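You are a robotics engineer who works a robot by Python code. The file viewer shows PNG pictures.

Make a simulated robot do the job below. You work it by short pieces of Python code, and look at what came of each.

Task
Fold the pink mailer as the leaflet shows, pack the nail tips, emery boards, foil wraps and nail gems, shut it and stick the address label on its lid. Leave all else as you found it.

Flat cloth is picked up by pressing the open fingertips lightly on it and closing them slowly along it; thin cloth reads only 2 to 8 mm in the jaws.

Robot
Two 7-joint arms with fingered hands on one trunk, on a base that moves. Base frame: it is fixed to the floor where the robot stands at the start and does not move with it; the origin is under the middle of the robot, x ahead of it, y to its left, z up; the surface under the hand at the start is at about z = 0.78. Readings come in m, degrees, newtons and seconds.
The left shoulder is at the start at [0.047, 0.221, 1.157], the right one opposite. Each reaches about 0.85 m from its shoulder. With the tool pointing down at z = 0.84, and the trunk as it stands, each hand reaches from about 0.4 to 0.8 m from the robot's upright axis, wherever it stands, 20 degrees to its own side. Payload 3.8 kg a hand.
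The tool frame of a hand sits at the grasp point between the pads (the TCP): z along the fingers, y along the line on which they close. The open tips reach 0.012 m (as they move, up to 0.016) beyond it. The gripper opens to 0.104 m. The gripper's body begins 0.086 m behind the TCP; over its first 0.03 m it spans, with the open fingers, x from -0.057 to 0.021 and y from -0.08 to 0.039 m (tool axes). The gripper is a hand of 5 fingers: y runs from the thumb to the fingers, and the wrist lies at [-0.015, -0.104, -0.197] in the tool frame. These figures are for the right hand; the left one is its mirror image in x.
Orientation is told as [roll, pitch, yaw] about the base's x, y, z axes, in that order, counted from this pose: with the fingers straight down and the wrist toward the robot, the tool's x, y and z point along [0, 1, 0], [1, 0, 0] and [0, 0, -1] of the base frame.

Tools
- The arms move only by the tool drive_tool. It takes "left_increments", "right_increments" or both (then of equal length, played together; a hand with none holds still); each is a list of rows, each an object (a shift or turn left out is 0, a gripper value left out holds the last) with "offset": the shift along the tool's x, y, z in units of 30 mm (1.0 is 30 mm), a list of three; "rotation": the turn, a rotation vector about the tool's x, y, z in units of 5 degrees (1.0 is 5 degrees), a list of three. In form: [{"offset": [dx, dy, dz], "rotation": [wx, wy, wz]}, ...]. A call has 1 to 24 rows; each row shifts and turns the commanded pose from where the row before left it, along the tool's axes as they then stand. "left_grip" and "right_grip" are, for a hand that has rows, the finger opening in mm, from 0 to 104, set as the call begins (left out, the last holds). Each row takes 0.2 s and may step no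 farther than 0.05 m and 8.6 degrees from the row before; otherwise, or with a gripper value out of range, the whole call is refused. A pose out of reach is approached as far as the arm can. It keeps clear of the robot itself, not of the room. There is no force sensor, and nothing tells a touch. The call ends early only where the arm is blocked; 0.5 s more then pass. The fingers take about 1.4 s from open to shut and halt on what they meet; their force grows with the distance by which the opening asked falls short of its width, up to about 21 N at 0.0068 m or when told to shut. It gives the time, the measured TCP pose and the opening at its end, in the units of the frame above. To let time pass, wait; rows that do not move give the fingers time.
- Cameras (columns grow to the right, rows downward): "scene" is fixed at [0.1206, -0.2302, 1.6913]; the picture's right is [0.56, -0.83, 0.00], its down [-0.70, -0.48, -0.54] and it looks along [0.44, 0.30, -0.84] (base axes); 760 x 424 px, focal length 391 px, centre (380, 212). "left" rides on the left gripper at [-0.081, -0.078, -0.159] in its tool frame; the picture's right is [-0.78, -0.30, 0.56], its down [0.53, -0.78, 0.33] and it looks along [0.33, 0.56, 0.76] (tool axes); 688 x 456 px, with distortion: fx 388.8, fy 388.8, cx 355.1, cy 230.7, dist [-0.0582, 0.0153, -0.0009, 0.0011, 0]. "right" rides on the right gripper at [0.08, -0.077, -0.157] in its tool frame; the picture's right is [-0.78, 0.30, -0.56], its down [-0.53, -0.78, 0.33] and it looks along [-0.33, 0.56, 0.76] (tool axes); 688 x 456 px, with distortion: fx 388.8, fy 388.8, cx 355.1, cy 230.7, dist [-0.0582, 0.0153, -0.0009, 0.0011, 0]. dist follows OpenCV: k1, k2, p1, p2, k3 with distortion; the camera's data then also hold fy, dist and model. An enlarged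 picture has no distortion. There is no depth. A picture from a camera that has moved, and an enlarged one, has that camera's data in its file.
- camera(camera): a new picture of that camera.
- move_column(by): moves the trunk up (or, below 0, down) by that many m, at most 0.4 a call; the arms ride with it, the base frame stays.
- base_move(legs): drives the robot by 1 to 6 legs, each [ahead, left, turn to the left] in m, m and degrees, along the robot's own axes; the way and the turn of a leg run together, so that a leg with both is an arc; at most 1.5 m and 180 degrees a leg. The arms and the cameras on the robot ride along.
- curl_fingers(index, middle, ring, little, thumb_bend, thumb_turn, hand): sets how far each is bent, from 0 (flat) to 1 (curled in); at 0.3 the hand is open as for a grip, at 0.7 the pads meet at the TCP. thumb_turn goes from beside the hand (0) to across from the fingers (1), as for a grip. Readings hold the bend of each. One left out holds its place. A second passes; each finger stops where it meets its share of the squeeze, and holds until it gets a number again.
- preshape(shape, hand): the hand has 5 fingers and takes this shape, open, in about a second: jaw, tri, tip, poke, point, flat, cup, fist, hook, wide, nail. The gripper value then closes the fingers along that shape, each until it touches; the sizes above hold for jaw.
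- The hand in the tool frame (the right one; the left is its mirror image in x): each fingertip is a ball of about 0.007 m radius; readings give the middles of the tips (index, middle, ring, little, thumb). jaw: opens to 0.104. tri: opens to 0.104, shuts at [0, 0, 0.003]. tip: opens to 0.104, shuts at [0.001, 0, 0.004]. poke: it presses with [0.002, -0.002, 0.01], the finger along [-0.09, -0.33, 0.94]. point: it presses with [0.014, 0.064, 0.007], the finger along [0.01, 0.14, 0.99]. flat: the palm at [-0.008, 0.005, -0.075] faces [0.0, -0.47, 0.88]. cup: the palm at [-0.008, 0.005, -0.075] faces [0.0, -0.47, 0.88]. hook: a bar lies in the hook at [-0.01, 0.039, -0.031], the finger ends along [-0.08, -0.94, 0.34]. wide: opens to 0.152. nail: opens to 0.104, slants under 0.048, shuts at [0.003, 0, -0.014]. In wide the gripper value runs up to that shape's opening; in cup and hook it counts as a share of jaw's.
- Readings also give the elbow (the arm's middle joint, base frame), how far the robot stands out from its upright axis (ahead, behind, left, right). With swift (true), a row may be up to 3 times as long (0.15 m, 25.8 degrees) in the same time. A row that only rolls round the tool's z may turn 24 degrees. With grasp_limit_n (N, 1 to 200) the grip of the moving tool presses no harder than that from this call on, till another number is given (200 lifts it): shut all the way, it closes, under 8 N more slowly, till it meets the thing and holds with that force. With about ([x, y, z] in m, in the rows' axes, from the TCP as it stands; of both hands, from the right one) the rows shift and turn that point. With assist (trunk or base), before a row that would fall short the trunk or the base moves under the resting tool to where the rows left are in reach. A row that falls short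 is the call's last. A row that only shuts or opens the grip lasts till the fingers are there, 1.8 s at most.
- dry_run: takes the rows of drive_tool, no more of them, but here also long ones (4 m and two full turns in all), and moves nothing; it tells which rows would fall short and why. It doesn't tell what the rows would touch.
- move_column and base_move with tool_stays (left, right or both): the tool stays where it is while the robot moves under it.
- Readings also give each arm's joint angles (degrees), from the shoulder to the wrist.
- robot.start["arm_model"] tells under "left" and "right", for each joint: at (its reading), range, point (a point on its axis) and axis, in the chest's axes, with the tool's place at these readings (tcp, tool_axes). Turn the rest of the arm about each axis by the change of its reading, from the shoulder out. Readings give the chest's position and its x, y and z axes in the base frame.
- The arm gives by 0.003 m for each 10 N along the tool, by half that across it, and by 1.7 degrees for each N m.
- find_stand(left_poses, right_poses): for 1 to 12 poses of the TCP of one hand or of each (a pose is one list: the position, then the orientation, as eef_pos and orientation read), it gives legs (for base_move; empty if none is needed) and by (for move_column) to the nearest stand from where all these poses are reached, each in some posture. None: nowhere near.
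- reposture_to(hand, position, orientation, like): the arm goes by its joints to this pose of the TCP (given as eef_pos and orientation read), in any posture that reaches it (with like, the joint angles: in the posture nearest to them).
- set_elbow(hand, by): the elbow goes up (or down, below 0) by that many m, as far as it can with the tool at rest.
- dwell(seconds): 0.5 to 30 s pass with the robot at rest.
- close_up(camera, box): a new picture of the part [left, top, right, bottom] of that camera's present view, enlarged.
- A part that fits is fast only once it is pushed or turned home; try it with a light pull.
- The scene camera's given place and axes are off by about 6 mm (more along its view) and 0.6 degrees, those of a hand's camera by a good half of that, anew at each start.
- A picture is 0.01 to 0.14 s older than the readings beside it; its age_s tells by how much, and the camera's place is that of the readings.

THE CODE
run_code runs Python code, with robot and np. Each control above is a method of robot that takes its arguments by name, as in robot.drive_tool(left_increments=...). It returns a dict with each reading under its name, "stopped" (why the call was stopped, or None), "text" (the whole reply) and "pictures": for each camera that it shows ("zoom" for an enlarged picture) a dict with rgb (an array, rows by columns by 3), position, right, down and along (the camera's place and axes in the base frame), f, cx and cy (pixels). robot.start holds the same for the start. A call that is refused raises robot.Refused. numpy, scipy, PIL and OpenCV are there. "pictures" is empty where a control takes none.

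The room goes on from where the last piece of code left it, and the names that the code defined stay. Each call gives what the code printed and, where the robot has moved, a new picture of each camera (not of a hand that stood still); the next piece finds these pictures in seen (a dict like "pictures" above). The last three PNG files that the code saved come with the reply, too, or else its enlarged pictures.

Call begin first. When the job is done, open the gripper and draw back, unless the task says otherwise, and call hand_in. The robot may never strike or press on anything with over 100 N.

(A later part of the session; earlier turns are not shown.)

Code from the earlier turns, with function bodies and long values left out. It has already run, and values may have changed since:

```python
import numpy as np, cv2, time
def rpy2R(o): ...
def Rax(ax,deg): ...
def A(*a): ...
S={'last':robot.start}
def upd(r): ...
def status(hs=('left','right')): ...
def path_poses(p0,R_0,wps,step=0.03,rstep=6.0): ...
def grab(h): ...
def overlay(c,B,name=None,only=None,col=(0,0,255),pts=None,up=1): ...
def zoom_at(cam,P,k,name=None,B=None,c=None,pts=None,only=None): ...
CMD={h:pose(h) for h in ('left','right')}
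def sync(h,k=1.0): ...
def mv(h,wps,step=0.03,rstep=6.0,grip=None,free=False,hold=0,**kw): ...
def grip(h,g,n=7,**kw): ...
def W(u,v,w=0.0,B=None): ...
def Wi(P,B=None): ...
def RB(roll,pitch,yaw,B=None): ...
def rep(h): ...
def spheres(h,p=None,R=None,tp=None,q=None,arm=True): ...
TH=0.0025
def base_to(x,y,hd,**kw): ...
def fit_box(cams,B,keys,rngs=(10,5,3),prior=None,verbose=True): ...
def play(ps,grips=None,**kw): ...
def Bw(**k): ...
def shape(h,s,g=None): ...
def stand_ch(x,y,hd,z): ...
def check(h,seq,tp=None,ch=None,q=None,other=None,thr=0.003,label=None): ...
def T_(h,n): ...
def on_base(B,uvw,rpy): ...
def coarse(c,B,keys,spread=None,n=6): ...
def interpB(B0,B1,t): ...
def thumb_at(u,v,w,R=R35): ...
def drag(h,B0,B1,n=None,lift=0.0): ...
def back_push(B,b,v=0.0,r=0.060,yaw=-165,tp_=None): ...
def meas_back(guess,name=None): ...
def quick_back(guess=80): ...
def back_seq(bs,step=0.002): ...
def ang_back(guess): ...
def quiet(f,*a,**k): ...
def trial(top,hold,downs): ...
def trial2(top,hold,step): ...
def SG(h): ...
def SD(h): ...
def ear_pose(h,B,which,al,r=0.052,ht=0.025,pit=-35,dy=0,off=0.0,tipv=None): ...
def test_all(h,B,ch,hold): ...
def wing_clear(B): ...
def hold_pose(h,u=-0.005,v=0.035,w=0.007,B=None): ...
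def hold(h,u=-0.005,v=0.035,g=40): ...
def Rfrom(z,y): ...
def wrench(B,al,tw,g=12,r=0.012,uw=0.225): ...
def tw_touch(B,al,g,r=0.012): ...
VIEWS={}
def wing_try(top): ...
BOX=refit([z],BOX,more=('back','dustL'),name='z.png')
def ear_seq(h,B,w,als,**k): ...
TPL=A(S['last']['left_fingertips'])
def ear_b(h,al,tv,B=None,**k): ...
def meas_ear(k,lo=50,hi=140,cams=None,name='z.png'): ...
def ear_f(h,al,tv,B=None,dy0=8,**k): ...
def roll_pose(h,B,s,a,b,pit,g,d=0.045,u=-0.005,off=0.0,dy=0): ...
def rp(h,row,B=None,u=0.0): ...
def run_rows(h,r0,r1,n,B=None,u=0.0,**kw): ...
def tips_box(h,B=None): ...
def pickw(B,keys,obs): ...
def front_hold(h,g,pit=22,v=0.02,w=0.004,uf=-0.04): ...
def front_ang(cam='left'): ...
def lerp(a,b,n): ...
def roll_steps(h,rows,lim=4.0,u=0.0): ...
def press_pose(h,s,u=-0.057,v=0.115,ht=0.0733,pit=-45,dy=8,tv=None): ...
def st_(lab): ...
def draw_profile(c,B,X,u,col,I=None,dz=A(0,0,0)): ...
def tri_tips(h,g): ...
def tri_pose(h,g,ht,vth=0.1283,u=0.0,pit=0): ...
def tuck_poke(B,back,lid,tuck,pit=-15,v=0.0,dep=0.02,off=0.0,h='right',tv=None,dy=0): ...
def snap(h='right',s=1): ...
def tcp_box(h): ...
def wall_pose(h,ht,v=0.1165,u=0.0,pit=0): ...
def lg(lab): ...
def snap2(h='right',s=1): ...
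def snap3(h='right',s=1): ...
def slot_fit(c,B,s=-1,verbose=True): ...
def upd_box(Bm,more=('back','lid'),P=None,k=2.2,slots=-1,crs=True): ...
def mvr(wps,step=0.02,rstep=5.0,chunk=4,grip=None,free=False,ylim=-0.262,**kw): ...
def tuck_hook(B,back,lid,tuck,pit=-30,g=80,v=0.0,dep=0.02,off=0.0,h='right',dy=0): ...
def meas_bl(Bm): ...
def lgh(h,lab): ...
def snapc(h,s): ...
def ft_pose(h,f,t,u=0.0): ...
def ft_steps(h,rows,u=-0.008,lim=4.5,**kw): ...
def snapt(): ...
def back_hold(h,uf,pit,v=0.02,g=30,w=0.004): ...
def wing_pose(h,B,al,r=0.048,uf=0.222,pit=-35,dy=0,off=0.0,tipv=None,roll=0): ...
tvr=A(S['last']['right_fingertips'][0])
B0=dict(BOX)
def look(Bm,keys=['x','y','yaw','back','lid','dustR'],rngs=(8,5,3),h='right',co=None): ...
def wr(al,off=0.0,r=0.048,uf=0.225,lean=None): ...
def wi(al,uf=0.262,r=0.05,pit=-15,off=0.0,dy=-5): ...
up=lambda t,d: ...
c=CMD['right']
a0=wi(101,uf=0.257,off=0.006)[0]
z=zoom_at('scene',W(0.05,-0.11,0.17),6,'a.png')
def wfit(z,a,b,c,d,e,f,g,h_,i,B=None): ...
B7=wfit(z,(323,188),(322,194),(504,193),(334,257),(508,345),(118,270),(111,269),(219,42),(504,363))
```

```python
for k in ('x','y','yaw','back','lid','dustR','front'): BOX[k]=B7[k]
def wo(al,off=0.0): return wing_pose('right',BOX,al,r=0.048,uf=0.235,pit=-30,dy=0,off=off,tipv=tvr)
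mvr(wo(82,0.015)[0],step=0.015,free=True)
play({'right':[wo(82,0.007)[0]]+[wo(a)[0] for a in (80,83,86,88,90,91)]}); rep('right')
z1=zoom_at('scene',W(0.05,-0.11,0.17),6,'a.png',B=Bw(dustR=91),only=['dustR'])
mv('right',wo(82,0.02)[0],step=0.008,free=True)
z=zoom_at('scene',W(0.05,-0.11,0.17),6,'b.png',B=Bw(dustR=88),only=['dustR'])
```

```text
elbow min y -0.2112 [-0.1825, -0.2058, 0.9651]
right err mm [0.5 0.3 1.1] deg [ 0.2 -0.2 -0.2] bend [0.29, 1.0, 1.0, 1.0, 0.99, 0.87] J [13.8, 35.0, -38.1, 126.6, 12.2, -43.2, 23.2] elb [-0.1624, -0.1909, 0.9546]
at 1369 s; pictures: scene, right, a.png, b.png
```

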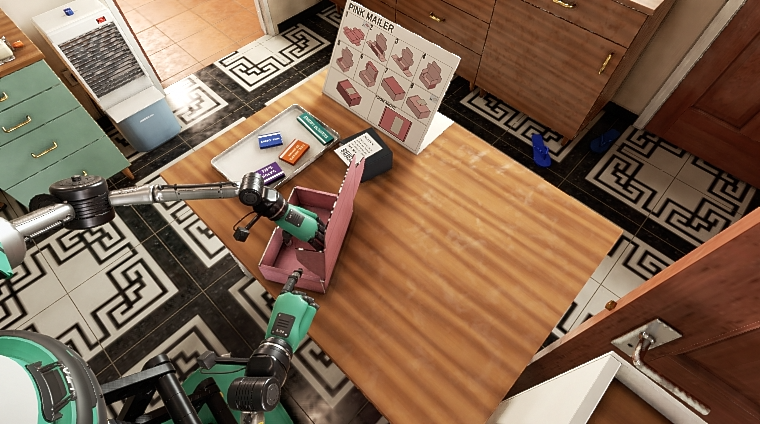

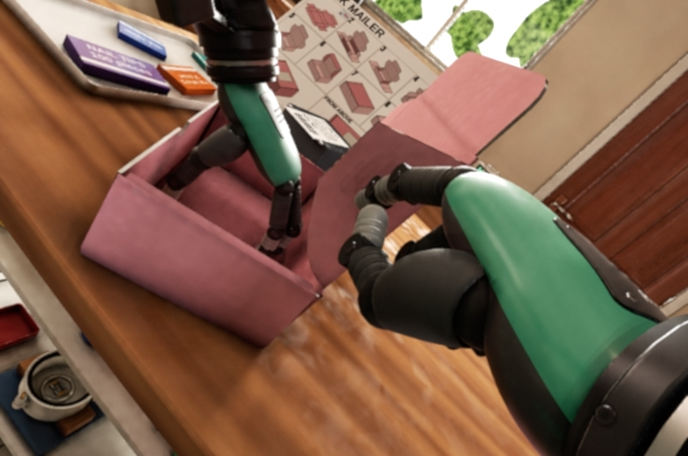

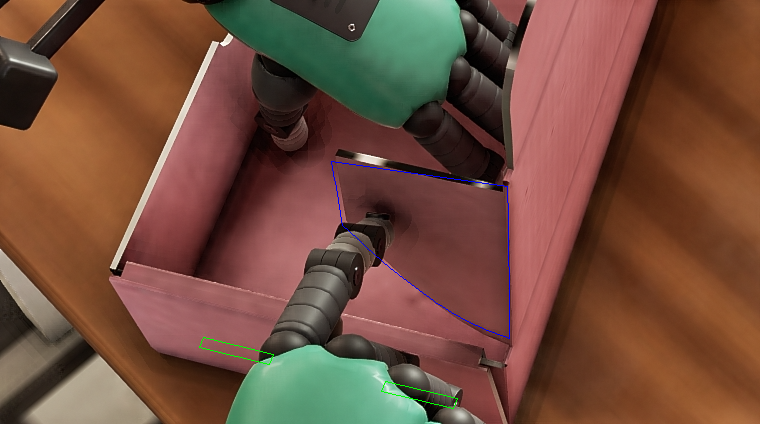

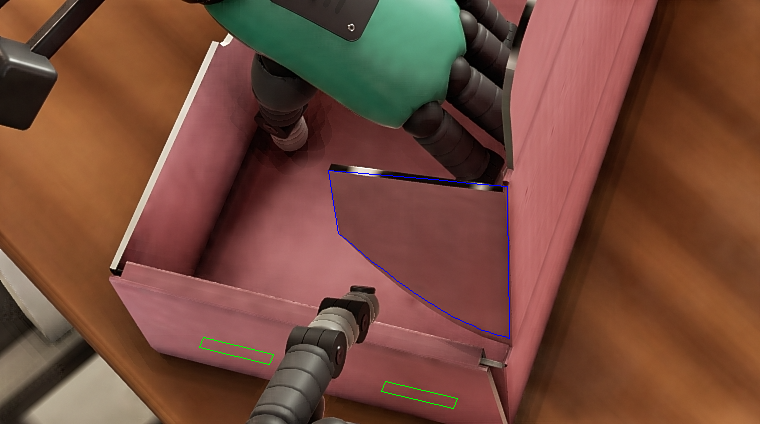

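```python
BOX['dustR']=90
BT=Bw(x=0.42,y=0.07,yaw=-10)
tvl=A(TPL[0])
def wl(al,off=0.0,r=0.052,uf=0.224,B=None,lean=None,pit=-32):
    B=B or B0
    lean=float(np.interp(al,[0,15,30,50,75,100,125,145],[0,12,17,16,9,3,-2,-5])) if lean is None else lean
    B=dict(B,back=B['back']+lean*0.2,lid=B['lid']+lean*0.8)
    return wing_pose('left',B,al,r=r,uf=uf,pit=pit,dy=float(np.interp(al,[0,125,145],[DY0,10,14])),off=off,tipv=tvl)
DY0=-15
for st in [(-0.16,0.19,-15,1.205),(-0.12,0.18,-15,1.205),(-0.10,0.20,-20,1.205)]:
    ch=stand_ch(*st); print('==',st)
    seq=[('pinch%d'%B['yaw'],on_base(B,(-0.0775,0.025,0.042),(0,-2,-3)),None) for B in (BOX,interpB(BOX,BT,0.5),BT)]
    q=check('left',seq,tp=T_('left',4),ch=ch)
    check('left',[(a,)+wl(a,B=BT) for a in (0,45,90,135)],tp=T_('left','point'),ch=ch,q=q)
    check('right',[('hold',(W(-0.003,0.025,0.0055,BT),RB(0,0.5,3,BT)),None)],tp=T_('right',88),ch=ch)
```

```text
== (-0.16, 0.19, -15, 1.205)
pinch-69 [ 44.  51. -49.  86.  86. -54. -41.]  elb [0.12 0.56 1.06]  [] 
pinch-39 [ 31.  42. -42. 105.  39. -58.  15.]  elb [0.1  0.54 1.01]  [] 
pinch-10 [ 32.  21. -47. 102.   4. -80.  51.]  elb [0.09 0.44 0.96]  [] 
0 [  77.   22.  -48.   11.  114.  -87. -113.] UNREACH 0.066 21.2 elb [0.22 0.41 1.13]  [] ['dustL:index3(out) -2']
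45 [  74.   23.  -47.   11.  117.  -92. -110.] UNREACH 0.024 7.8 elb [0.21 0.42 1.12]  [] ['dustL:index3(out) -1']
90 [  73.   21.  -44.   11.  118.  -89. -105.] UNREACH 0.003 0.9 elb [0.21 0.41 1.11]  [] ['dustL:index3(out) -3']
135 [ 63.  27. -43.  37. 119. -72. -90.]  elb [0.19 0.44 1.08]  [] ['dustL:index3(out) -1']
hold [ 42.  -5. -43.  64.   1. -65.  36.]  elb [ 0.02 -0.04  0.99]  ['table:middle3 -3'] 
== (-0.12, 0.18, -15, 1.205)
pinch-69 [ 40.  59. -50.  97.  86. -49. -37.]  elb [0.14 0.59 1.07]  [] 
pinch-39 [ 26.  47. -41. 114.  36. -58.  20.]  elb [0.12 0.55 1.01]  [] 
pinch-10 [ 27.  23. -48. 110.   1. -83.  54.]  elb [0.11 0.44 0.95]  [] 
0 [  76.   22.  -45.   11.  112.  -93. -113.] UNREACH 0.049 15.8 elb [0.26 0.4  1.13]  [] ['dustL:index3(out) -2']
45 [  72.   23.  -44.   11.  116.  -98. -110.] UNREACH 0.008 2.4 elb [0.25 0.41 1.11]  [] ['dustL:index3(out) -1']
90 [ 56.  35. -40.  47. 121. -81. -92.]  elb [0.21 0.48 1.06]  [] ['dustL:index3(out) -3']
135 [ 51.  36. -40.  59. 119. -66. -82.]  elb [0.2  0.49 1.05]  [] ['dustL:index3(out) -1']
hold [ 35.  -2. -44.  76.  -2. -70.  38.]  elb [ 0.03 -0.06  0.96]  ['table:middle3 -3'] 
== (-0.1, 0.2, -20, 1.205)
pinch-69 [ 36.  68. -52. 106.  84. -42. -29.]  elb [0.18 0.61 1.1 ]  [] 
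pinch-39 [ 22.  53. -42. 120.  31. -57.  31.]  elb [0.16 0.58 1.03]  [] 
pinch-10 [ 26.  26. -50. 115.  -0. -87.  60.]  elb [0.16 0.46 0.95]  [] 
0 [  73.   25.  -27.   11.   97.  -98. -112.] UNREACH 0.033 10.5 elb [0.29 0.41 1.12]  [] ['dustL:index3(out) -2']
45 [ 53.  32. -21.  39. 105. -97. -97.]  elb [0.25 0.46 1.05]  [] ['dustL:index3(out) -1']
90 [ 38.  36. -15.  65. 106. -82. -83.]  elb [0.21 0.5  1.02]  [] ['dustL:index3(out) -3']
135 [ 35.  34. -15.  73. 102. -70. -74.]  elb [0.2  0.49 1.  ]  [] ['dustL:index3(out) -1']
hold [ 34.  -2. -46.  78.  -1. -70.  35.]  elb [ 0.02 -0.04  0.96]  ['table:middle3 -3']
at 1369 s; pictures: none, as the robot has not moved
```

```python
for by,st in [(15,(-0.11,0.22,-20,1.205)),(25,(-0.13,0.14,-15,1.205)),(35,(-0.15,0.10,-10,1.205))]:
    BT=Bw(x=0.41,y=0.07,yaw=by)
    ch=stand_ch(*st); print('==',by,st)
    seq=[('pinch%d'%B['yaw'],on_base(B,(-0.0775,0.025,0.042),(0,-2,-3)),None) for B in (BOX,interpB(BOX,BT,0.5),BT)]
    q=check('left',seq,tp=T_('left',4),ch=ch)
    check('left',[(a,)+wl(a,B=BT) for a in (135,90,45,0)],tp=T_('left','point'),ch=ch,q=A(10,30,-30,110,50,-45,-20))
    check('right',[('hold',(W(-0.003,0.025,0.0055,BT),RB(0,0.5,3,BT)),None)],tp=T_('right',88),ch=ch,q=A(48,35,-56,80,70,-52,-30))
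    check('right',[('rpinch%d'%B['yaw'],on_base(B,(-0.0775,-0.025,0.042),(0,-2,3)),None) for B in (BT,interpB(BOX,BT,0.7),interpB(BOX,BT,0.5))],tp=T_('right',4),ch=ch,q=A(48,35,-56,80,70,-52,-30))
```

```text
== 15 (-0.11, 0.22, -20, 1.205)
pinch-69 [ 38.  63. -51. 103.  81. -45. -27.]  elb [0.18 0.62 1.08]  [] 
pinch-27 [ 22.  43. -43. 120.  16. -70.  44.]  elb [0.14 0.56 0.99]  [] 
pinch15 [  31.    7.  -54.   98.  -15. -104.   79.]  elb [0.14 0.38 0.95]  [] 
135 [  5.  38.  -5. 110.  76. -43. -40.]  elb [0.09 0.57 0.97]  [] ['dustL:index3(out) -1']
90 [  1.  39.   2. 109.  91. -52. -55.]  elb [0.07 0.58 0.97]  [] ['dustL:index3(out) -3']
45 [  4.  39.   4.  99. 101. -65. -68.]  elb [0.09 0.58 0.98]  [] ['dustL:index3(out) -1']
0 [ 28.  38.  -3.  72. 104. -82. -80.]  elb [0.17 0.54 1.  ]  [] ['dustL:index3(out) -2']
hold [ 44.  14. -58.  81.  30. -59.  16.]  elb [ 0.02 -0.11  0.99]  ['table:middle3 -3'] 
rpinch15 [ 37.  31. -51. 103.  34. -61.  15.]  elb [-0.05 -0.17  0.99]  [] 
rpinch-10 [ 31.  16. -55. 106.   4. -79.  46.]  elb [-0.04 -0.1   0.95]  [] 
rpinch-27 [ 31.   4. -59.  98. -11. -91.  62.]  elb [-0.02 -0.04  0.94]  [] 
== 25 (-0.13, 0.14, -15, 1.205)
pinch-69 [ 37.  62. -47.  94.  92. -50. -45.]  elb [0.12 0.56 1.08]  [] 
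pinch-22 [ 16.  45. -35. 120.  20. -67.  38.]  elb [0.08 0.51 0.99]  [] 
pinch25 [  27.    7.  -49.  100.  -18. -105.   78.]  elb [0.09 0.32 0.94]  [] 
135 [ -2.  38.   1. 114.  75. -41. -37.]  elb [0.01 0.52 0.97]  [] ['dustL:index3(out) -1']
90 [ -7.  38.   9. 112.  91. -51. -54.]  elb [-0.01  0.53  0.97]  [] ['dustL:index3(out) -3']
45 [ -4.  39.  12. 103. 101. -63. -67.]  elb [0.01 0.53 0.98]  [] ['dustL:index3(out) -1']
0 [ 19.  41.   4.  77. 105. -80. -78.]  elb [0.09 0.51 1.  ]  [] ['dustL:index3(out) -2']
hold [ 47.   9. -61.  76.  33. -57.  12.]  elb [ 0.04 -0.16  0.99]  ['table:middle3 -3'] 
rpinch25 [ 41.  27. -54.  98.  37. -60.  11.]  elb [-0.01 -0.23  0.99]  [] 
rpinch-3 [ 34.  12. -58. 101.   4. -78.  47.]  elb [-0.01 -0.16  0.96]  [] 
rpinch-22 [ 34.  -2. -62.  91. -11. -90.  65.]  elb [ 0.01 -0.09  0.95]  [] 
== 35 (-0.15, 0.1, -10, 1.205)
pinch-69 [ 42.  54. -45.  83.  93. -58. -54.]  elb [0.09 0.51 1.06]  [] 
pinch-17 [ 17.  39. -32. 116.  20. -68.  33.]  elb [0.03 0.47 0.98]  [] 
pinch35 [  30.    1.  -47.   92.  -21. -105.   80.]  elb [0.06 0.27 0.95]  [] 
135 [ -2.  40.  -2. 116.  64. -36. -25.]  elb [-0.04  0.49  0.98]  [] ['dustL:index3(out) -1']
90 [ -9.  40.   6. 116.  84. -42. -46.]  elb [-0.07  0.5   0.98]  [] ['dustL:index3(out) -3']
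45 [ -7.  40.  11. 109.  98. -55. -62.]  elb [-0.06  0.5   0.98]  [] ['dustL:index3(out) -1']
0 [ 13.  41.   6.  85. 105. -73. -74.]  elb [0.02 0.49 0.99]  [] ['dustL:index3(out) -2']
hold [ 51.   9. -62.  71.  41. -54.   3.]  elb [ 0.06 -0.18  1.01]  ['table:middle3 -3'] 
rpinch35 [ 46.  27. -56.  92.  46. -57.   1.]  elb [ 0.01 -0.27  1.01]  [] 
rpinch3 [ 38.  13. -58.  98.   8. -75.  44.]  elb [ 0.01 -0.19  0.97]  [] 
rpinch-17 [ 38.  -2. -61.  87.  -8. -88.  65.]  elb [ 0.02 -0.12  0.96]  []
at 1369 s; pictures: none, as the robot has not moved
```

```python
BT=Bw(x=0.41,y=0.07,yaw=18)
park_r=(A(0.24,-0.08,0.90),rpy2R([0,-25,5]))
c=CMD['right']
w1=(c[0]+Rax('z',BOX['yaw'])@A(0.03,-0.04,0.0),c[1])
check('right',[(i,p,BOX) for i,p in enumerate(path_poses(*c,[w1,park_r],0.04,10))],tp=T_('right','point'),thr=0.015)
tgp=on_base(BOX,(-0.0775,0.025,0.042),(0,-2,-3))
c=CMD['left']
seq=[('up',up(c,0.1),BOX),('above',up(tgp,0.07),BOX),('pinch',tgp,BOX)]
q=check('left',seq,tp=T_('left',45),thr=0.012)
check('left',[(t,on_base(interpB(BOX,BT,t),(-0.0775,0.025,0.042),(0,-2,-3)),None) for t in (0.25,0.5,0.75,1.0)],tp=T_('left',4),q=q)
```

```text
0 [  6.  46. -32. 133.  15. -38.  25.]  elb [-0.21 -0.23  0.99]  [] []
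1 [  2.  51. -28. 135.  17. -35.  27.]  elb [-0.23 -0.25  1.01]  [] []
2 [ -0.  51. -24. 134.  16. -37.  29.]  elb [-0.23 -0.25  1.01]  [] []
3 [ -2.  51. -21. 133.  15. -40.  32.]  elb [-0.23 -0.24  1.01]  [] []
4 [ -2.  51. -19. 132.  14. -43.  34.]  elb [-0.24 -0.24  1.01]  [] []
up [ 55.  43. -53.  91.  76. -63. -24.]  elb [0.16 0.52 1.06]  [] []
above [ 49.  54. -47.  92.  86. -61. -35.]  elb [0.13 0.58 1.08]  [] []
pinch [ 44.  50. -49.  86.  85. -54. -41.]  elb [0.12 0.56 1.06]  [] []
0.25 [ 35.  49. -44. 102.  54. -52.   2.]  elb [0.1  0.57 1.03]  [] 
0.5 [ 29.  38. -43. 109.  23. -66.  36.]  elb [0.09 0.53 0.99]  [] 
0.75 [ 31.  22. -48. 105.   1. -84.  58.]  elb [0.09 0.45 0.96]  [] 
1.0 [ 36.   4. -52.  89. -12. -98.  76.]  elb [0.09 0.35 0.96]  []
at 1369 s; pictures: none, as the robot has not moved
```

```python
mvr([w1,park_r],step=0.02,free=True)
c=CMD['left']
mv('left',up(c,0.016),step=0.006); mv('left',up(c,0.105),step=0.02,grip=45,free=True)
mv('left',up(tgp,0.07),step=0.02,free=True)
zs=zoom_at('scene',W(0,0,0.1),2.4,'a.png',B=BOX)
cl=grab('left'); overlay(cl,BOX,'b.png',up=1.3);
```

```text
elbow min y -0.2456 [-0.2309, -0.2456, 1.0073]
at 1375 s; pictures: scene, right, left, a.png, b.png
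```

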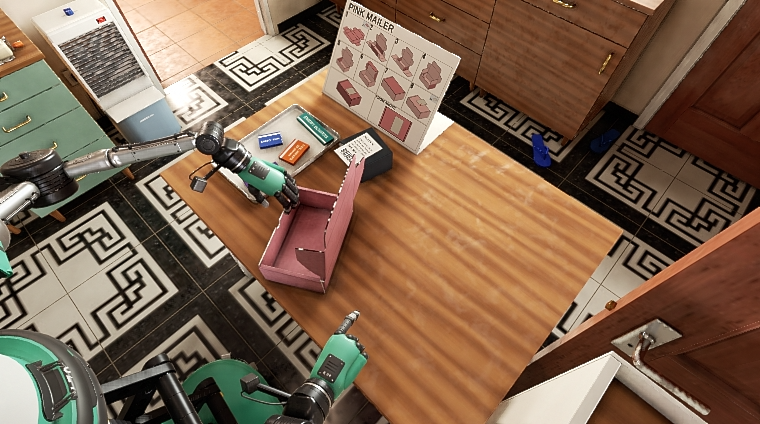

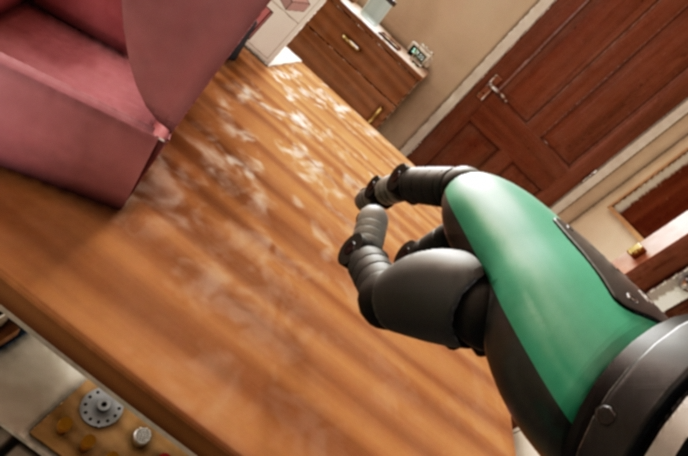

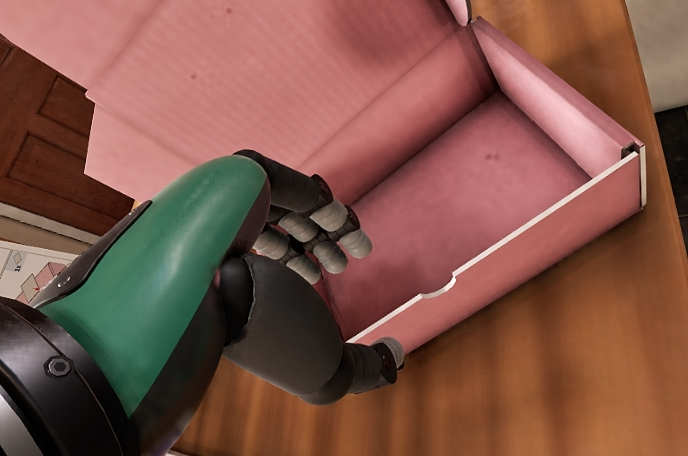

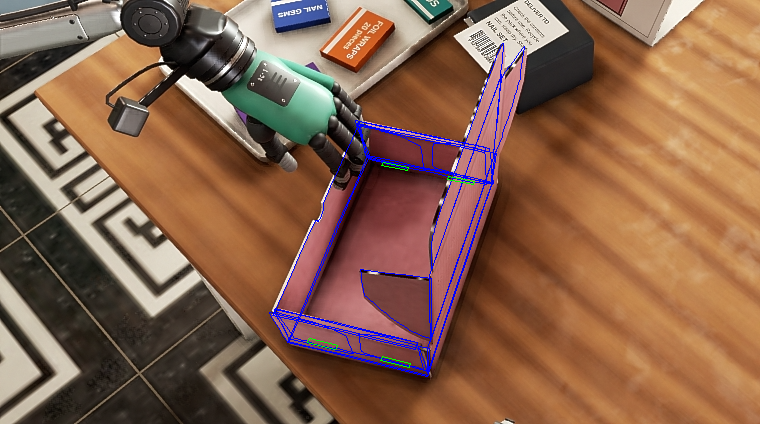

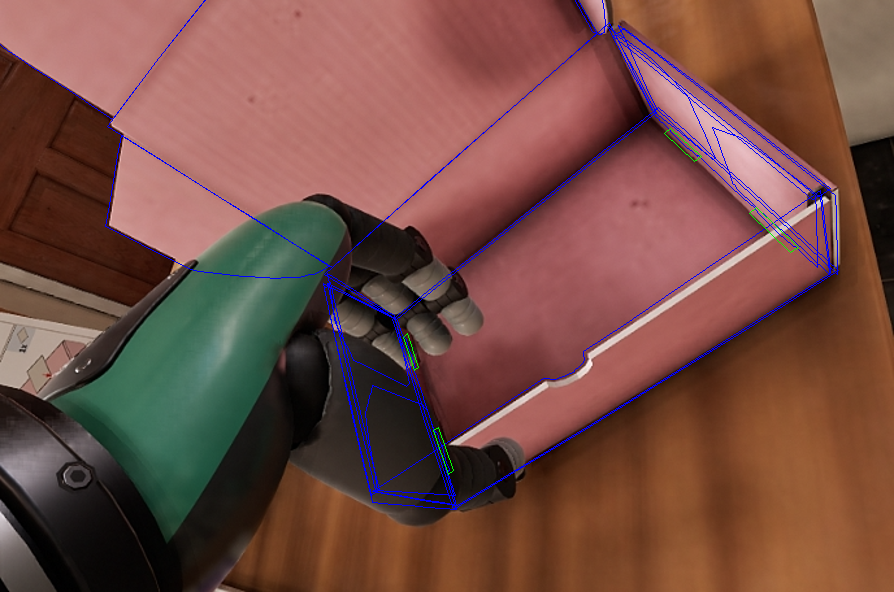

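```python
BOX['front']=90
mv('left',tgp,step=0.012,free=True); grip('left',0,5); rep('left'); print(S['last']['left_opening'])
Bs=dict(BOX); BT=Bw(x=0.41,y=0.07,yaw=18)
Bh=interpB(Bs,BT,0.5)
drag('left',Bs,Bh)
def fitB(Bm,keys=['x','y','yaw'],hs=(),co=None,rngs=(8,5,3),k=2.2,P=None):
    zs=zoom_at('scene',W(0.0,0,0.10,Bm) if P is None else P,k); cs=[grab(h) for h in hs]
    if co: Bm=coarse(zs,Bm,co)
    B=fit_box([zs]+cs,Bm,keys,rngs=rngs); overlay(zs,B,'a.png')
    for c,n in zip(cs,'bc'): overlay(c,B,n+'.png',up=1.3)
    return B
Bm=fitB(Bh,hs=['left'],co=['yaw']); print(Bh['x'],Bh['y'],Bh['yaw'])
```

```text
left err mm [ 0.2 -0.8  0.5] deg [-0.1 -0.3  0.3] bend [0.7, 0.71, 0.72, 0.71, 0.7, 1.0] J [44.7, 51.0, -50.2, 86.2, 85.3, -53.2, -40.6] elb [0.1228, 0.5651, 1.0601]
0.0
[0.1059, 0.5378, 1.0138]
{'x': 0.416, 'y': 0.1331, 'yaw': -19.3541} n 48 med 0.58
0.41162253875836613 0.1265671670748137 -25.667940619910716
at 1384 s; pictures: scene, left, a.png, b.png
```

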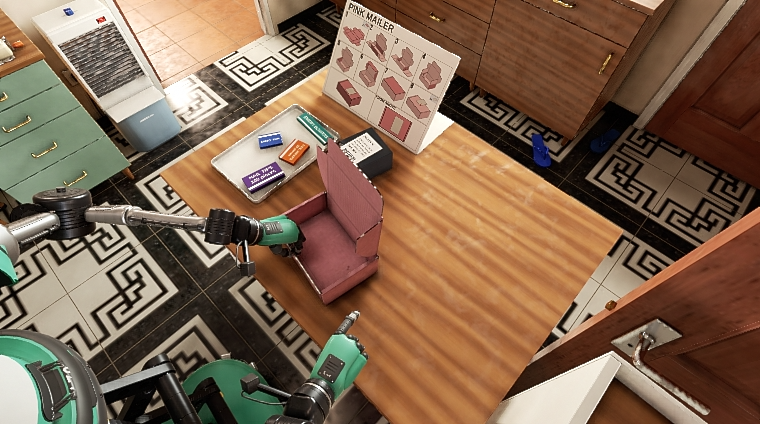

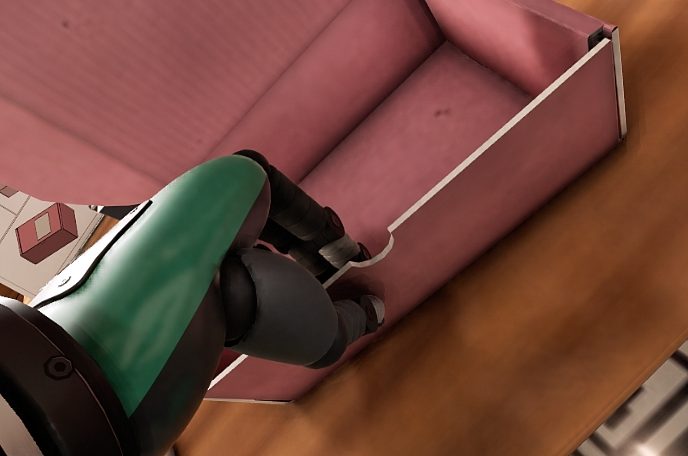

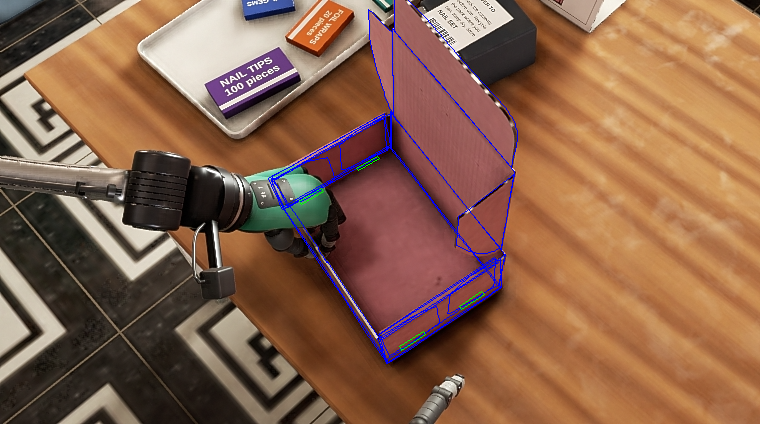

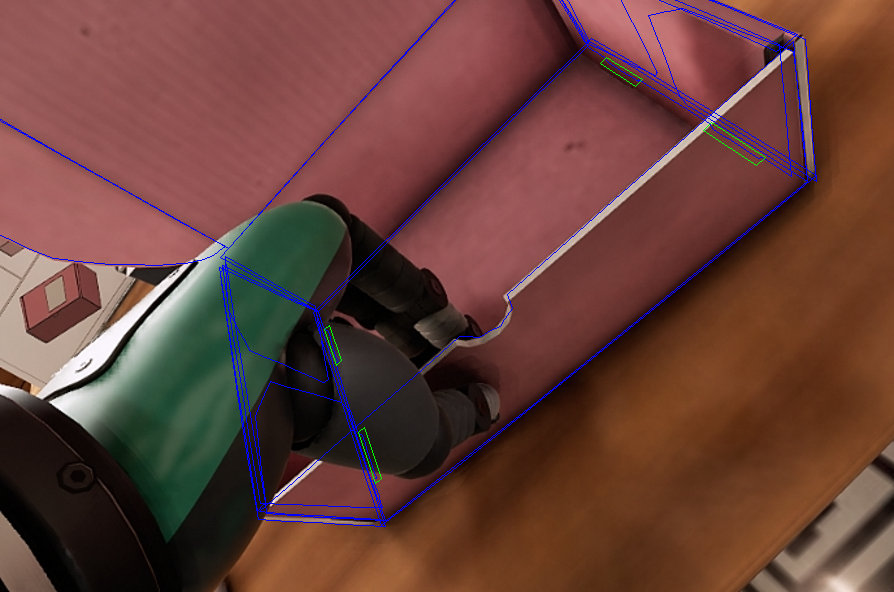

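```python
drag('left',Bm,BT)
grip('left',40,4); mv('left',up(CMD['left'],0.075),step=0.015,free=True)
Bm=fitB(BT,keys=['x','y','yaw','back','lid','dustL','dustR'],hs=['left'],co=['yaw'])
```

```text
[0.1113, 0.3738, 0.9691]
{'x': 0.4087, 'y': 0.0709, 'yaw': 16.6381, 'back': 72.819, 'lid': 14.33, 'dustL': -3.8768, 'dustR': 86.8558} n 72 med 0.29
at 1391 s; pictures: scene, left, a.png, b.png
```

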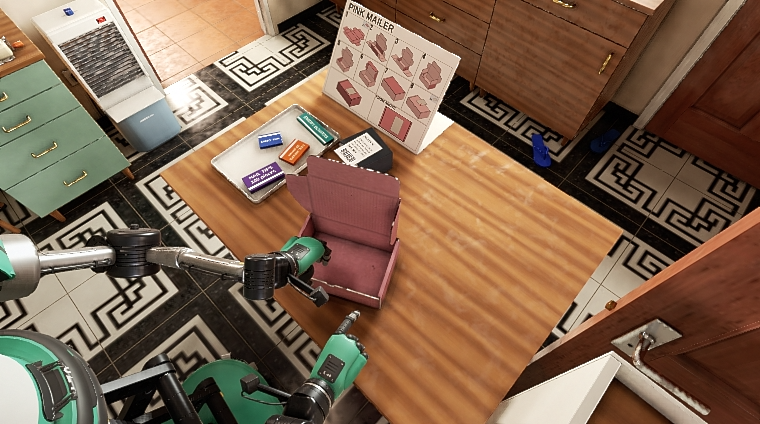

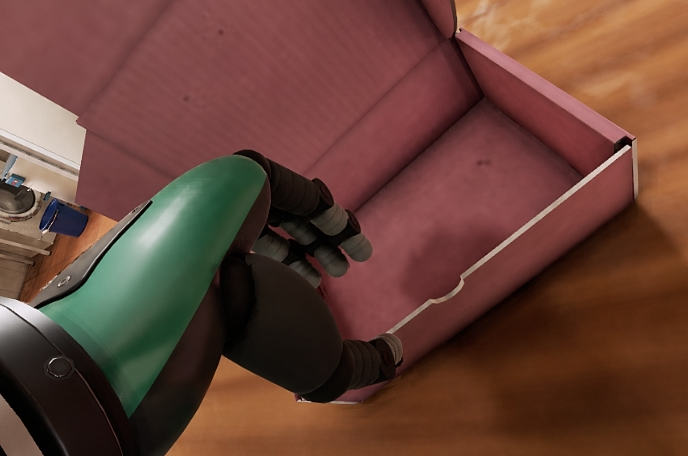

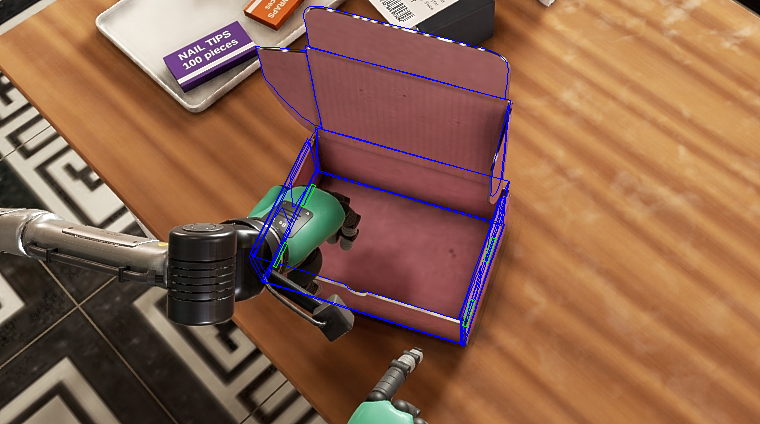

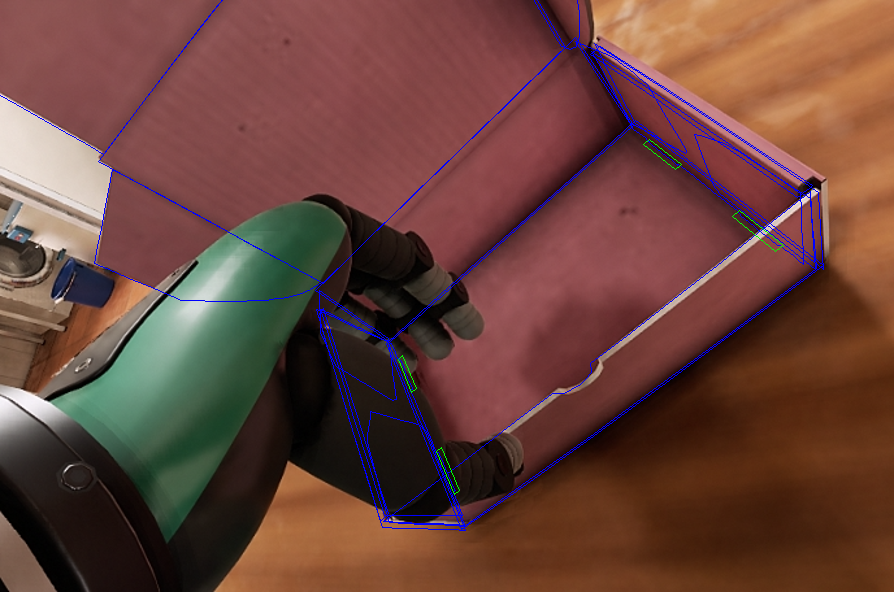

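```python
cl=grab('left')
obs=[('front',(-0.148,-0.117),(626,146),cl,0),('front',(-0.148,-0.0105),(461,276),cl,0),('front',(-0.148,0.0105),(429,298),cl,0),('base',(0.076,-0.1118),(484,96),cl,0),
('lid',(0.296,0.109),(77,122),cl,0),('dustL',(0.289,0.109),(85,131),cl,0),('dustL',(0.267,0.172),(75,204),cl,0),('sideR',(-0.077,-0.12),(637,196),cl,-TH)]
B7=pickw(dict(Bm,back=82.5,lid=2),['x','y','yaw','lid','dustL'],obs)
B8=fitB(B7,keys=['x','y','yaw','lid','dustL','dustR'],hs=['left'],rngs=(2.5,2))
```

```text
{'x': 0.4097, 'y': 0.0685, 'yaw': 17.1192, 'lid': 0.7267, 'dustL': -5.9678} [ 0.7 -4.3 -2.3 -0.3  0.3  0.8 -1.3  0.9 -3.1  0.4 -0.1 -2.  -3.1 -1.3  2.4  3.9]
{'x': 0.4094, 'y': 0.0679, 'yaw': 16.8022, 'lid': 1.752, 'dustL': -6.3326, 'dustR': 87.9544} n 56 med 0.18
at 1391 s; pictures: a.png, b.png
```

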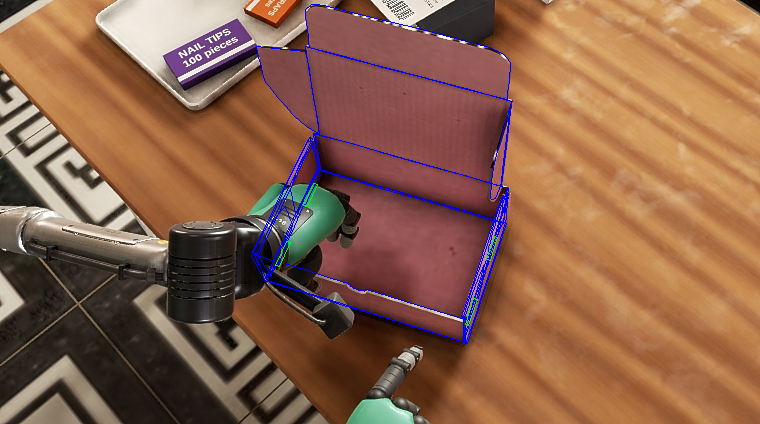

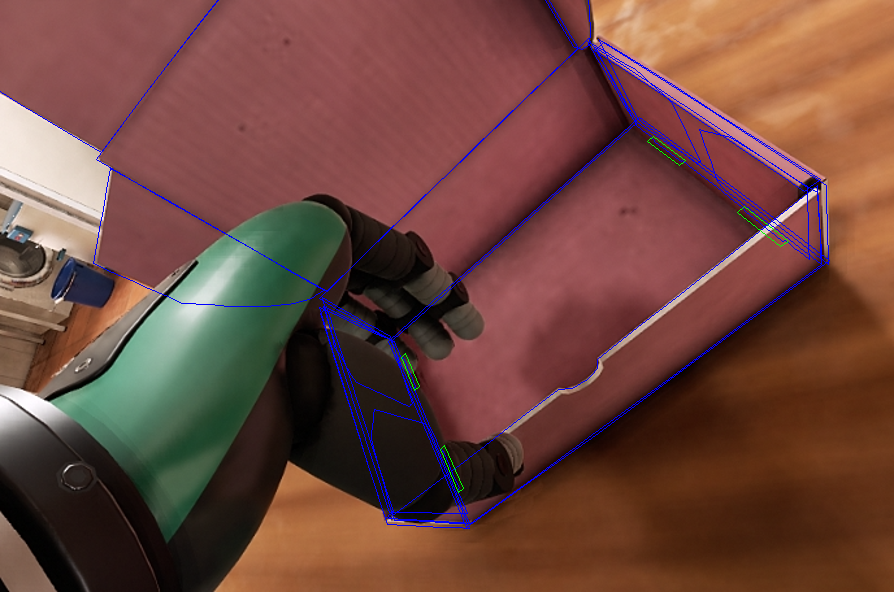

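```python
for k in ('x','y','yaw','back','lid','dustL','dustR'): BOX[k]=B8[k]
c=CMD['left']
wa=(W(-0.09,0.16,0.14),RB(0,-15,-35)); wb=(W(-0.02,0.26,0.13),RB(0,-30,-70))
check('left',[(i,p,BOX) for i,p in enumerate(path_poses(*c,[wa,wb],0.06,15))],tp=T_('left',40),thr=0.015)
mv('left',[wa,wb],step=0.025,free=True)
shape('left','point')
shape('right','jaw',60)
base_to(-0.11,0.22,-20,tool_stays='both')
status()
tgh=(W(-0.003,0.025,0.0055),RB(0,0.5,3))
c=CMD['right']
w1=(W(-0.09,-0.06,0.125),RB(0,-10,0)); w2=up(tgh,0.11)
check('right',[(i,p,BOX) for i,p in enumerate(path_poses(*c,[w1,w2,tgh],0.05,15))],tp=T_('right',88),thr=0.015,other=spheres('left'))
```

```text
0 [  40.   21.  -54.  115.    1. -101.   68.]  elb [0.12 0.43 0.98]  [] []
1 [ 35.  35. -53. 128.   3. -93.  65.]  elb [0.1  0.5  0.99]  [] []
2 [ 29.  50. -50. 139.   5. -81.  63.]  elb [0.08 0.57 1.02]  [] []
3 [ 24.  72. -47. 140.   9. -52.  66.]  elb [0.05 0.64 1.1 ]  [] []
4 [ 20.  88. -47. 135.  -0. -23.  76.]  elb [0.03 0.67 1.17]  [] []
5 [-23. 110. -15. 126. -90. -23. 171.]  elb [0.07 0.65 1.27]  [] []
[-0.1086, 0.2199, -19.9] None
left [0.3133, 0.3114, 0.9128] [0.1, -30.2, -52.9] open 0.096 point J [-67.6, 66.1, 36.8, 138.7, 50.2, -5.1, 6.1] elb [0.0088, 0.7043, 1.1477]
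right [0.2406, -0.0801, 0.8989] [0.0, -24.8, 4.6] open 0.0602 jaw J [-8.9, 58.4, -14.8, 135.1, 17.8, -36.1, 34.5] elb [-0.2437, -0.2236, 1.0398]
t 1404.7 stopped None base [-0.1086, 0.2199, -19.9] chest [-0.112, 0.2223, 1.2038]
0 [  9.  52. -26. 130.  28. -46.  24.]  elb [-0.19 -0.22  1.01] (0.29, 'index2', 'index3') [] []
1 [ 22.  45. -33. 123.  35. -56.  17.]  elb [-0.13 -0.21  1.  ] (0.265, 'index2', 'index3') [] []
2 [ 33.  37. -38. 114.  40. -63.  11.]  elb [-0.08 -0.2   1.  ] (0.245, 'index2', 'index3') [] []
3 [ 39.  29. -43. 108.  37. -68.  12.]  elb [-0.04 -0.17  0.99] (0.21, 'cam', 'index2') [] []
4 [ 44.  21. -47. 101.  35. -72.  13.]  elb [-0.   -0.15  0.99] (0.171, 'cam', 'index2') [] []
5 [ 48.  13. -50.  93.  34. -75.  13.]  elb [ 0.03 -0.12  1.  ] (0.135, 'cam', 'index1') [] []
6 [ 46.  14. -51.  90.  33. -70.  12.]  elb [ 0.02 -0.11  0.99] (0.116, 'cam', 'index2') [] ['front:thumb3(in) 15']
7 [ 44.  13. -53.  86.  31. -65.  12.]  elb [ 0.02 -0.11  0.99] (0.104, 'cam', 'index2') [] ['front:thumb2(in) 10', 'back:middle2(in) 14']
8 [ 42.  13. -54.  82.  30. -60.  10.]  elb [ 0.01 -0.1   0.98] (0.098, 'cam', 'index3') ['table:middle3 -3'] ['base:middle3(in) -6', 'front:thumb2(in) 10', 'back:middle2(in) 9']
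at 1405 s; pictures: scene, right, left
```

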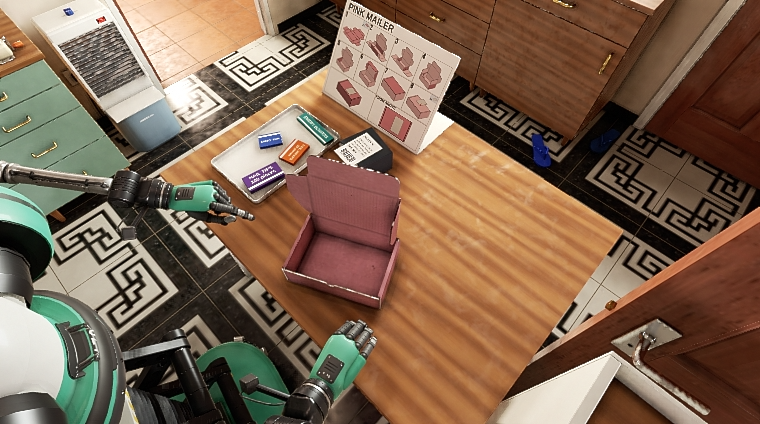

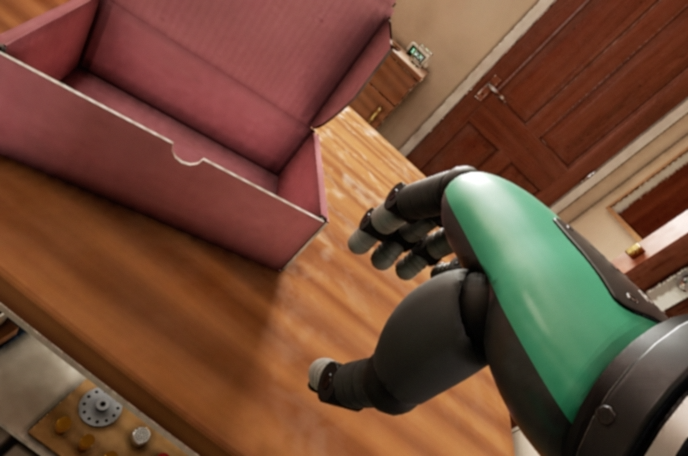

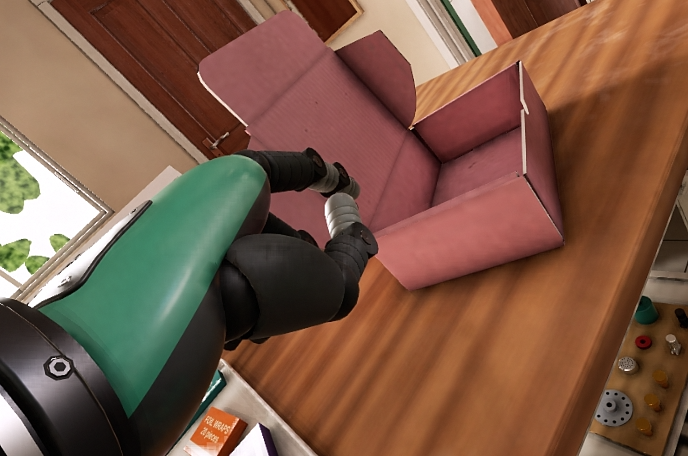

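```python
VIEWS['S_items']=zoom_at('scene',A(0.61,0.45,0.80),4.5,'a.png')
VIEWS['S_label']=zoom_at('scene',A(0.68,0.21,0.85),6,'b.png')
mvr([w1,w2],step=0.025,grip=88,free=True); mv('right',up(tgh,0.02),step=0.02,free=True); mv('right',tgh,step=0.004); rep('right')
B0=dict(BOX)
tvl=A(S['last']['left_fingertips'][0]); print(tvl)
def wl(al,off=0.0,r=0.052,uf=0.224,B=None,lean=None,pit=-28):
    B=B or B0
    lean=float(np.interp(al,[-6,15,30,50,75,100,125,145],[0,15,21,22,15,6,0,-3])) if lean is None else lean
    B=dict(B,back=B['back']+lean*0.25,lid=B['lid']+lean*0.75)
    return wing_pose('left',B,al,r=r,uf=uf,pit=pit,dy=float(np.interp(al,[0,125,145],[DY0,10,14])),off=off,tipv=tvl)
p0=wl(-6,0.016)[0]
wc=(p0[0]+Rax('z',B0['yaw'])@A(-0.01,0.06,0.01),RB(0,-22,-95))
print(Wi(CMD['left'][0]),Wi(wc[0]))
check('left',[(i,p,BOX) for i,p in enumerate(path_poses(*CMD['left'],[wc,p0],0.04,15))],tp=T_('left','point'),thr=0.015)
```

```text
elbow min y -0.2164 [0.0351, -0.1189, 1.0067]
right err mm [1.2 0.3 4. ] deg [ 0.3 -0.9 -0. ] bend [0.36, 0.37, 0.36, 0.36, 0.36, 0.98] J [42.3, 13.7, -54.9, 83.1, 30.2, -58.8, 11.7] elb [0.0099, -0.106, 0.9807]
[-0.0139  0.0625  0.0006]
[-0.0216  0.2609  0.1293] [0.1404 0.2685 0.1243]
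0 [-46.  60.  27. 130.  96. -22. -42.]  elb [0.   0.69 1.09]  [] []
1 [-34.  62.  22. 122. 106. -31. -53.]  elb [0.03 0.68 1.08]  [] []
2 [-20.  64.  13. 112. 113. -40. -60.]  elb [0.07 0.67 1.08]  [] []
3 [ -3.  63.   3. 101. 115. -51. -65.]  elb [0.1  0.66 1.07]  [] []
4 [ 13.  60.  -6.  88. 113. -63. -69.]  elb [0.13 0.63 1.06]  [] []
5 [ 23.  53. -12.  80. 112. -69. -74.]  elb [0.16 0.6  1.04]  [] []
6 [ 32.  46. -16.  71. 112. -74. -80.]  elb [0.18 0.57 1.03]  [] ['dustL:index2(out) 14']
at 1411 s; pictures: scene, right, a.png, b.png
```

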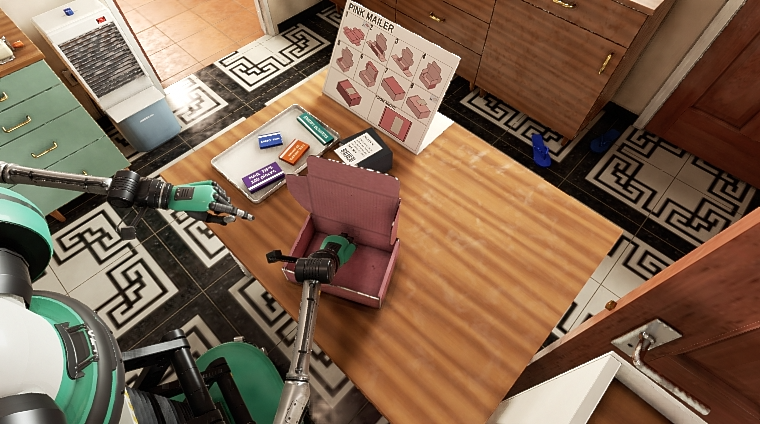

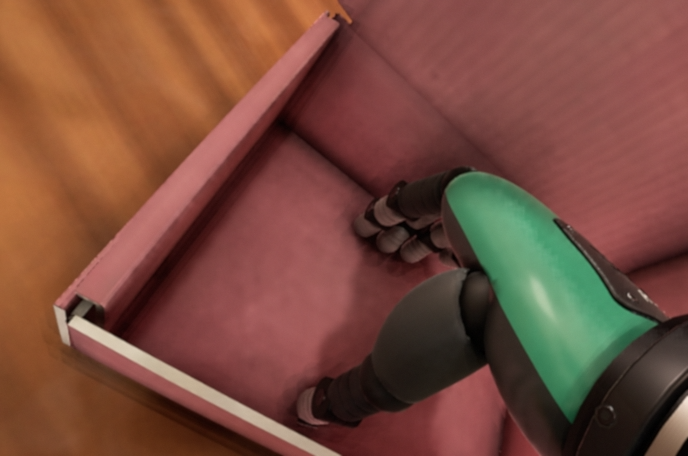

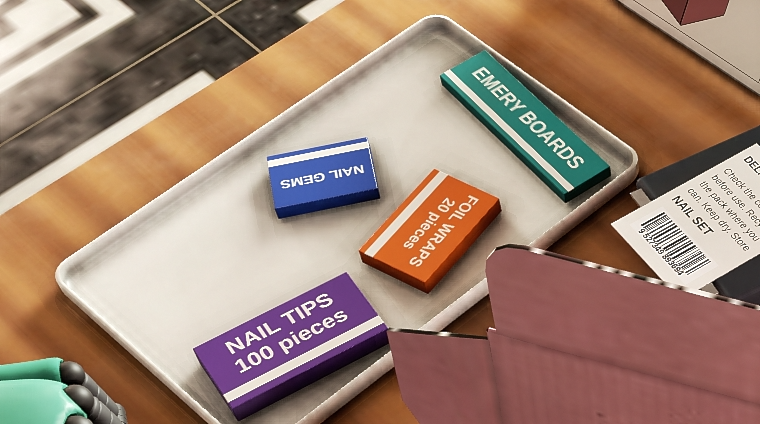

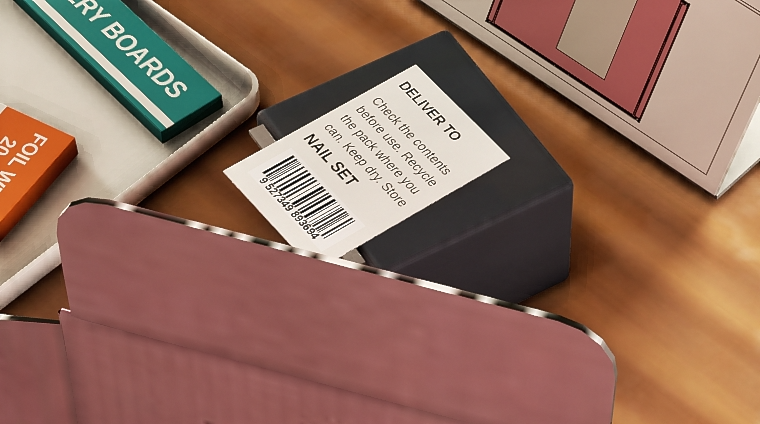

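```python
c=CMD['right']; mv('right',(c[0]-A(0,0,0.0015),c[1]),step=0.002); rep('right')
upd(robot.set_elbow(hand='left',by=-0.10)); sync('left'); rep('left')
mv('left',[wc,p0],step=0.02,rstep=4,free=True); rep('left')
tvl=A(S['last']['left_fingertips'][0]); print(tvl)
B8=fitB(dict(BOX),keys=['x','y','yaw','lid','dustL'],hs=['left'],rngs=(3,2))
```

```text
right err mm [1.  0.3 5.6] deg [ 0.5 -1.   0.1] bend [0.36, 0.37, 0.36, 0.36, 0.36, 0.98] J [42.3, 13.7, -54.9, 83.1, 30.2, -58.7, 11.7] elb [0.0099, -0.106, 0.9807]
left err mm [0. 0. 0.] deg [-0. -0. -0.] bend [0.29, 1.0, 1.0, 1.0, 0.99, 0.87] J [-44.5, 43.0, 24.0, 138.5, 76.2, -27.7, -33.5] elb [-0.0579, 0.6587, 1.0475]
left err mm [1.1 1.4 0.3] deg [-0.2  0.1  0.2] bend [0.29, 1.0, 1.0, 1.0, 0.99, 0.87] J [31.5, 45.8, -14.8, 70.8, 110.8, -74.8, -79.5] elb [0.1816, 0.5684, 1.028]
[-0.0139  0.0625  0.0006]
{'x': 0.4092, 'y': 0.0676, 'yaw': 16.8278, 'lid': 1.6575, 'dustL': -5.9157} n 66 med 0.34
at 1416 s; pictures: scene, left, a.png, b.png
```

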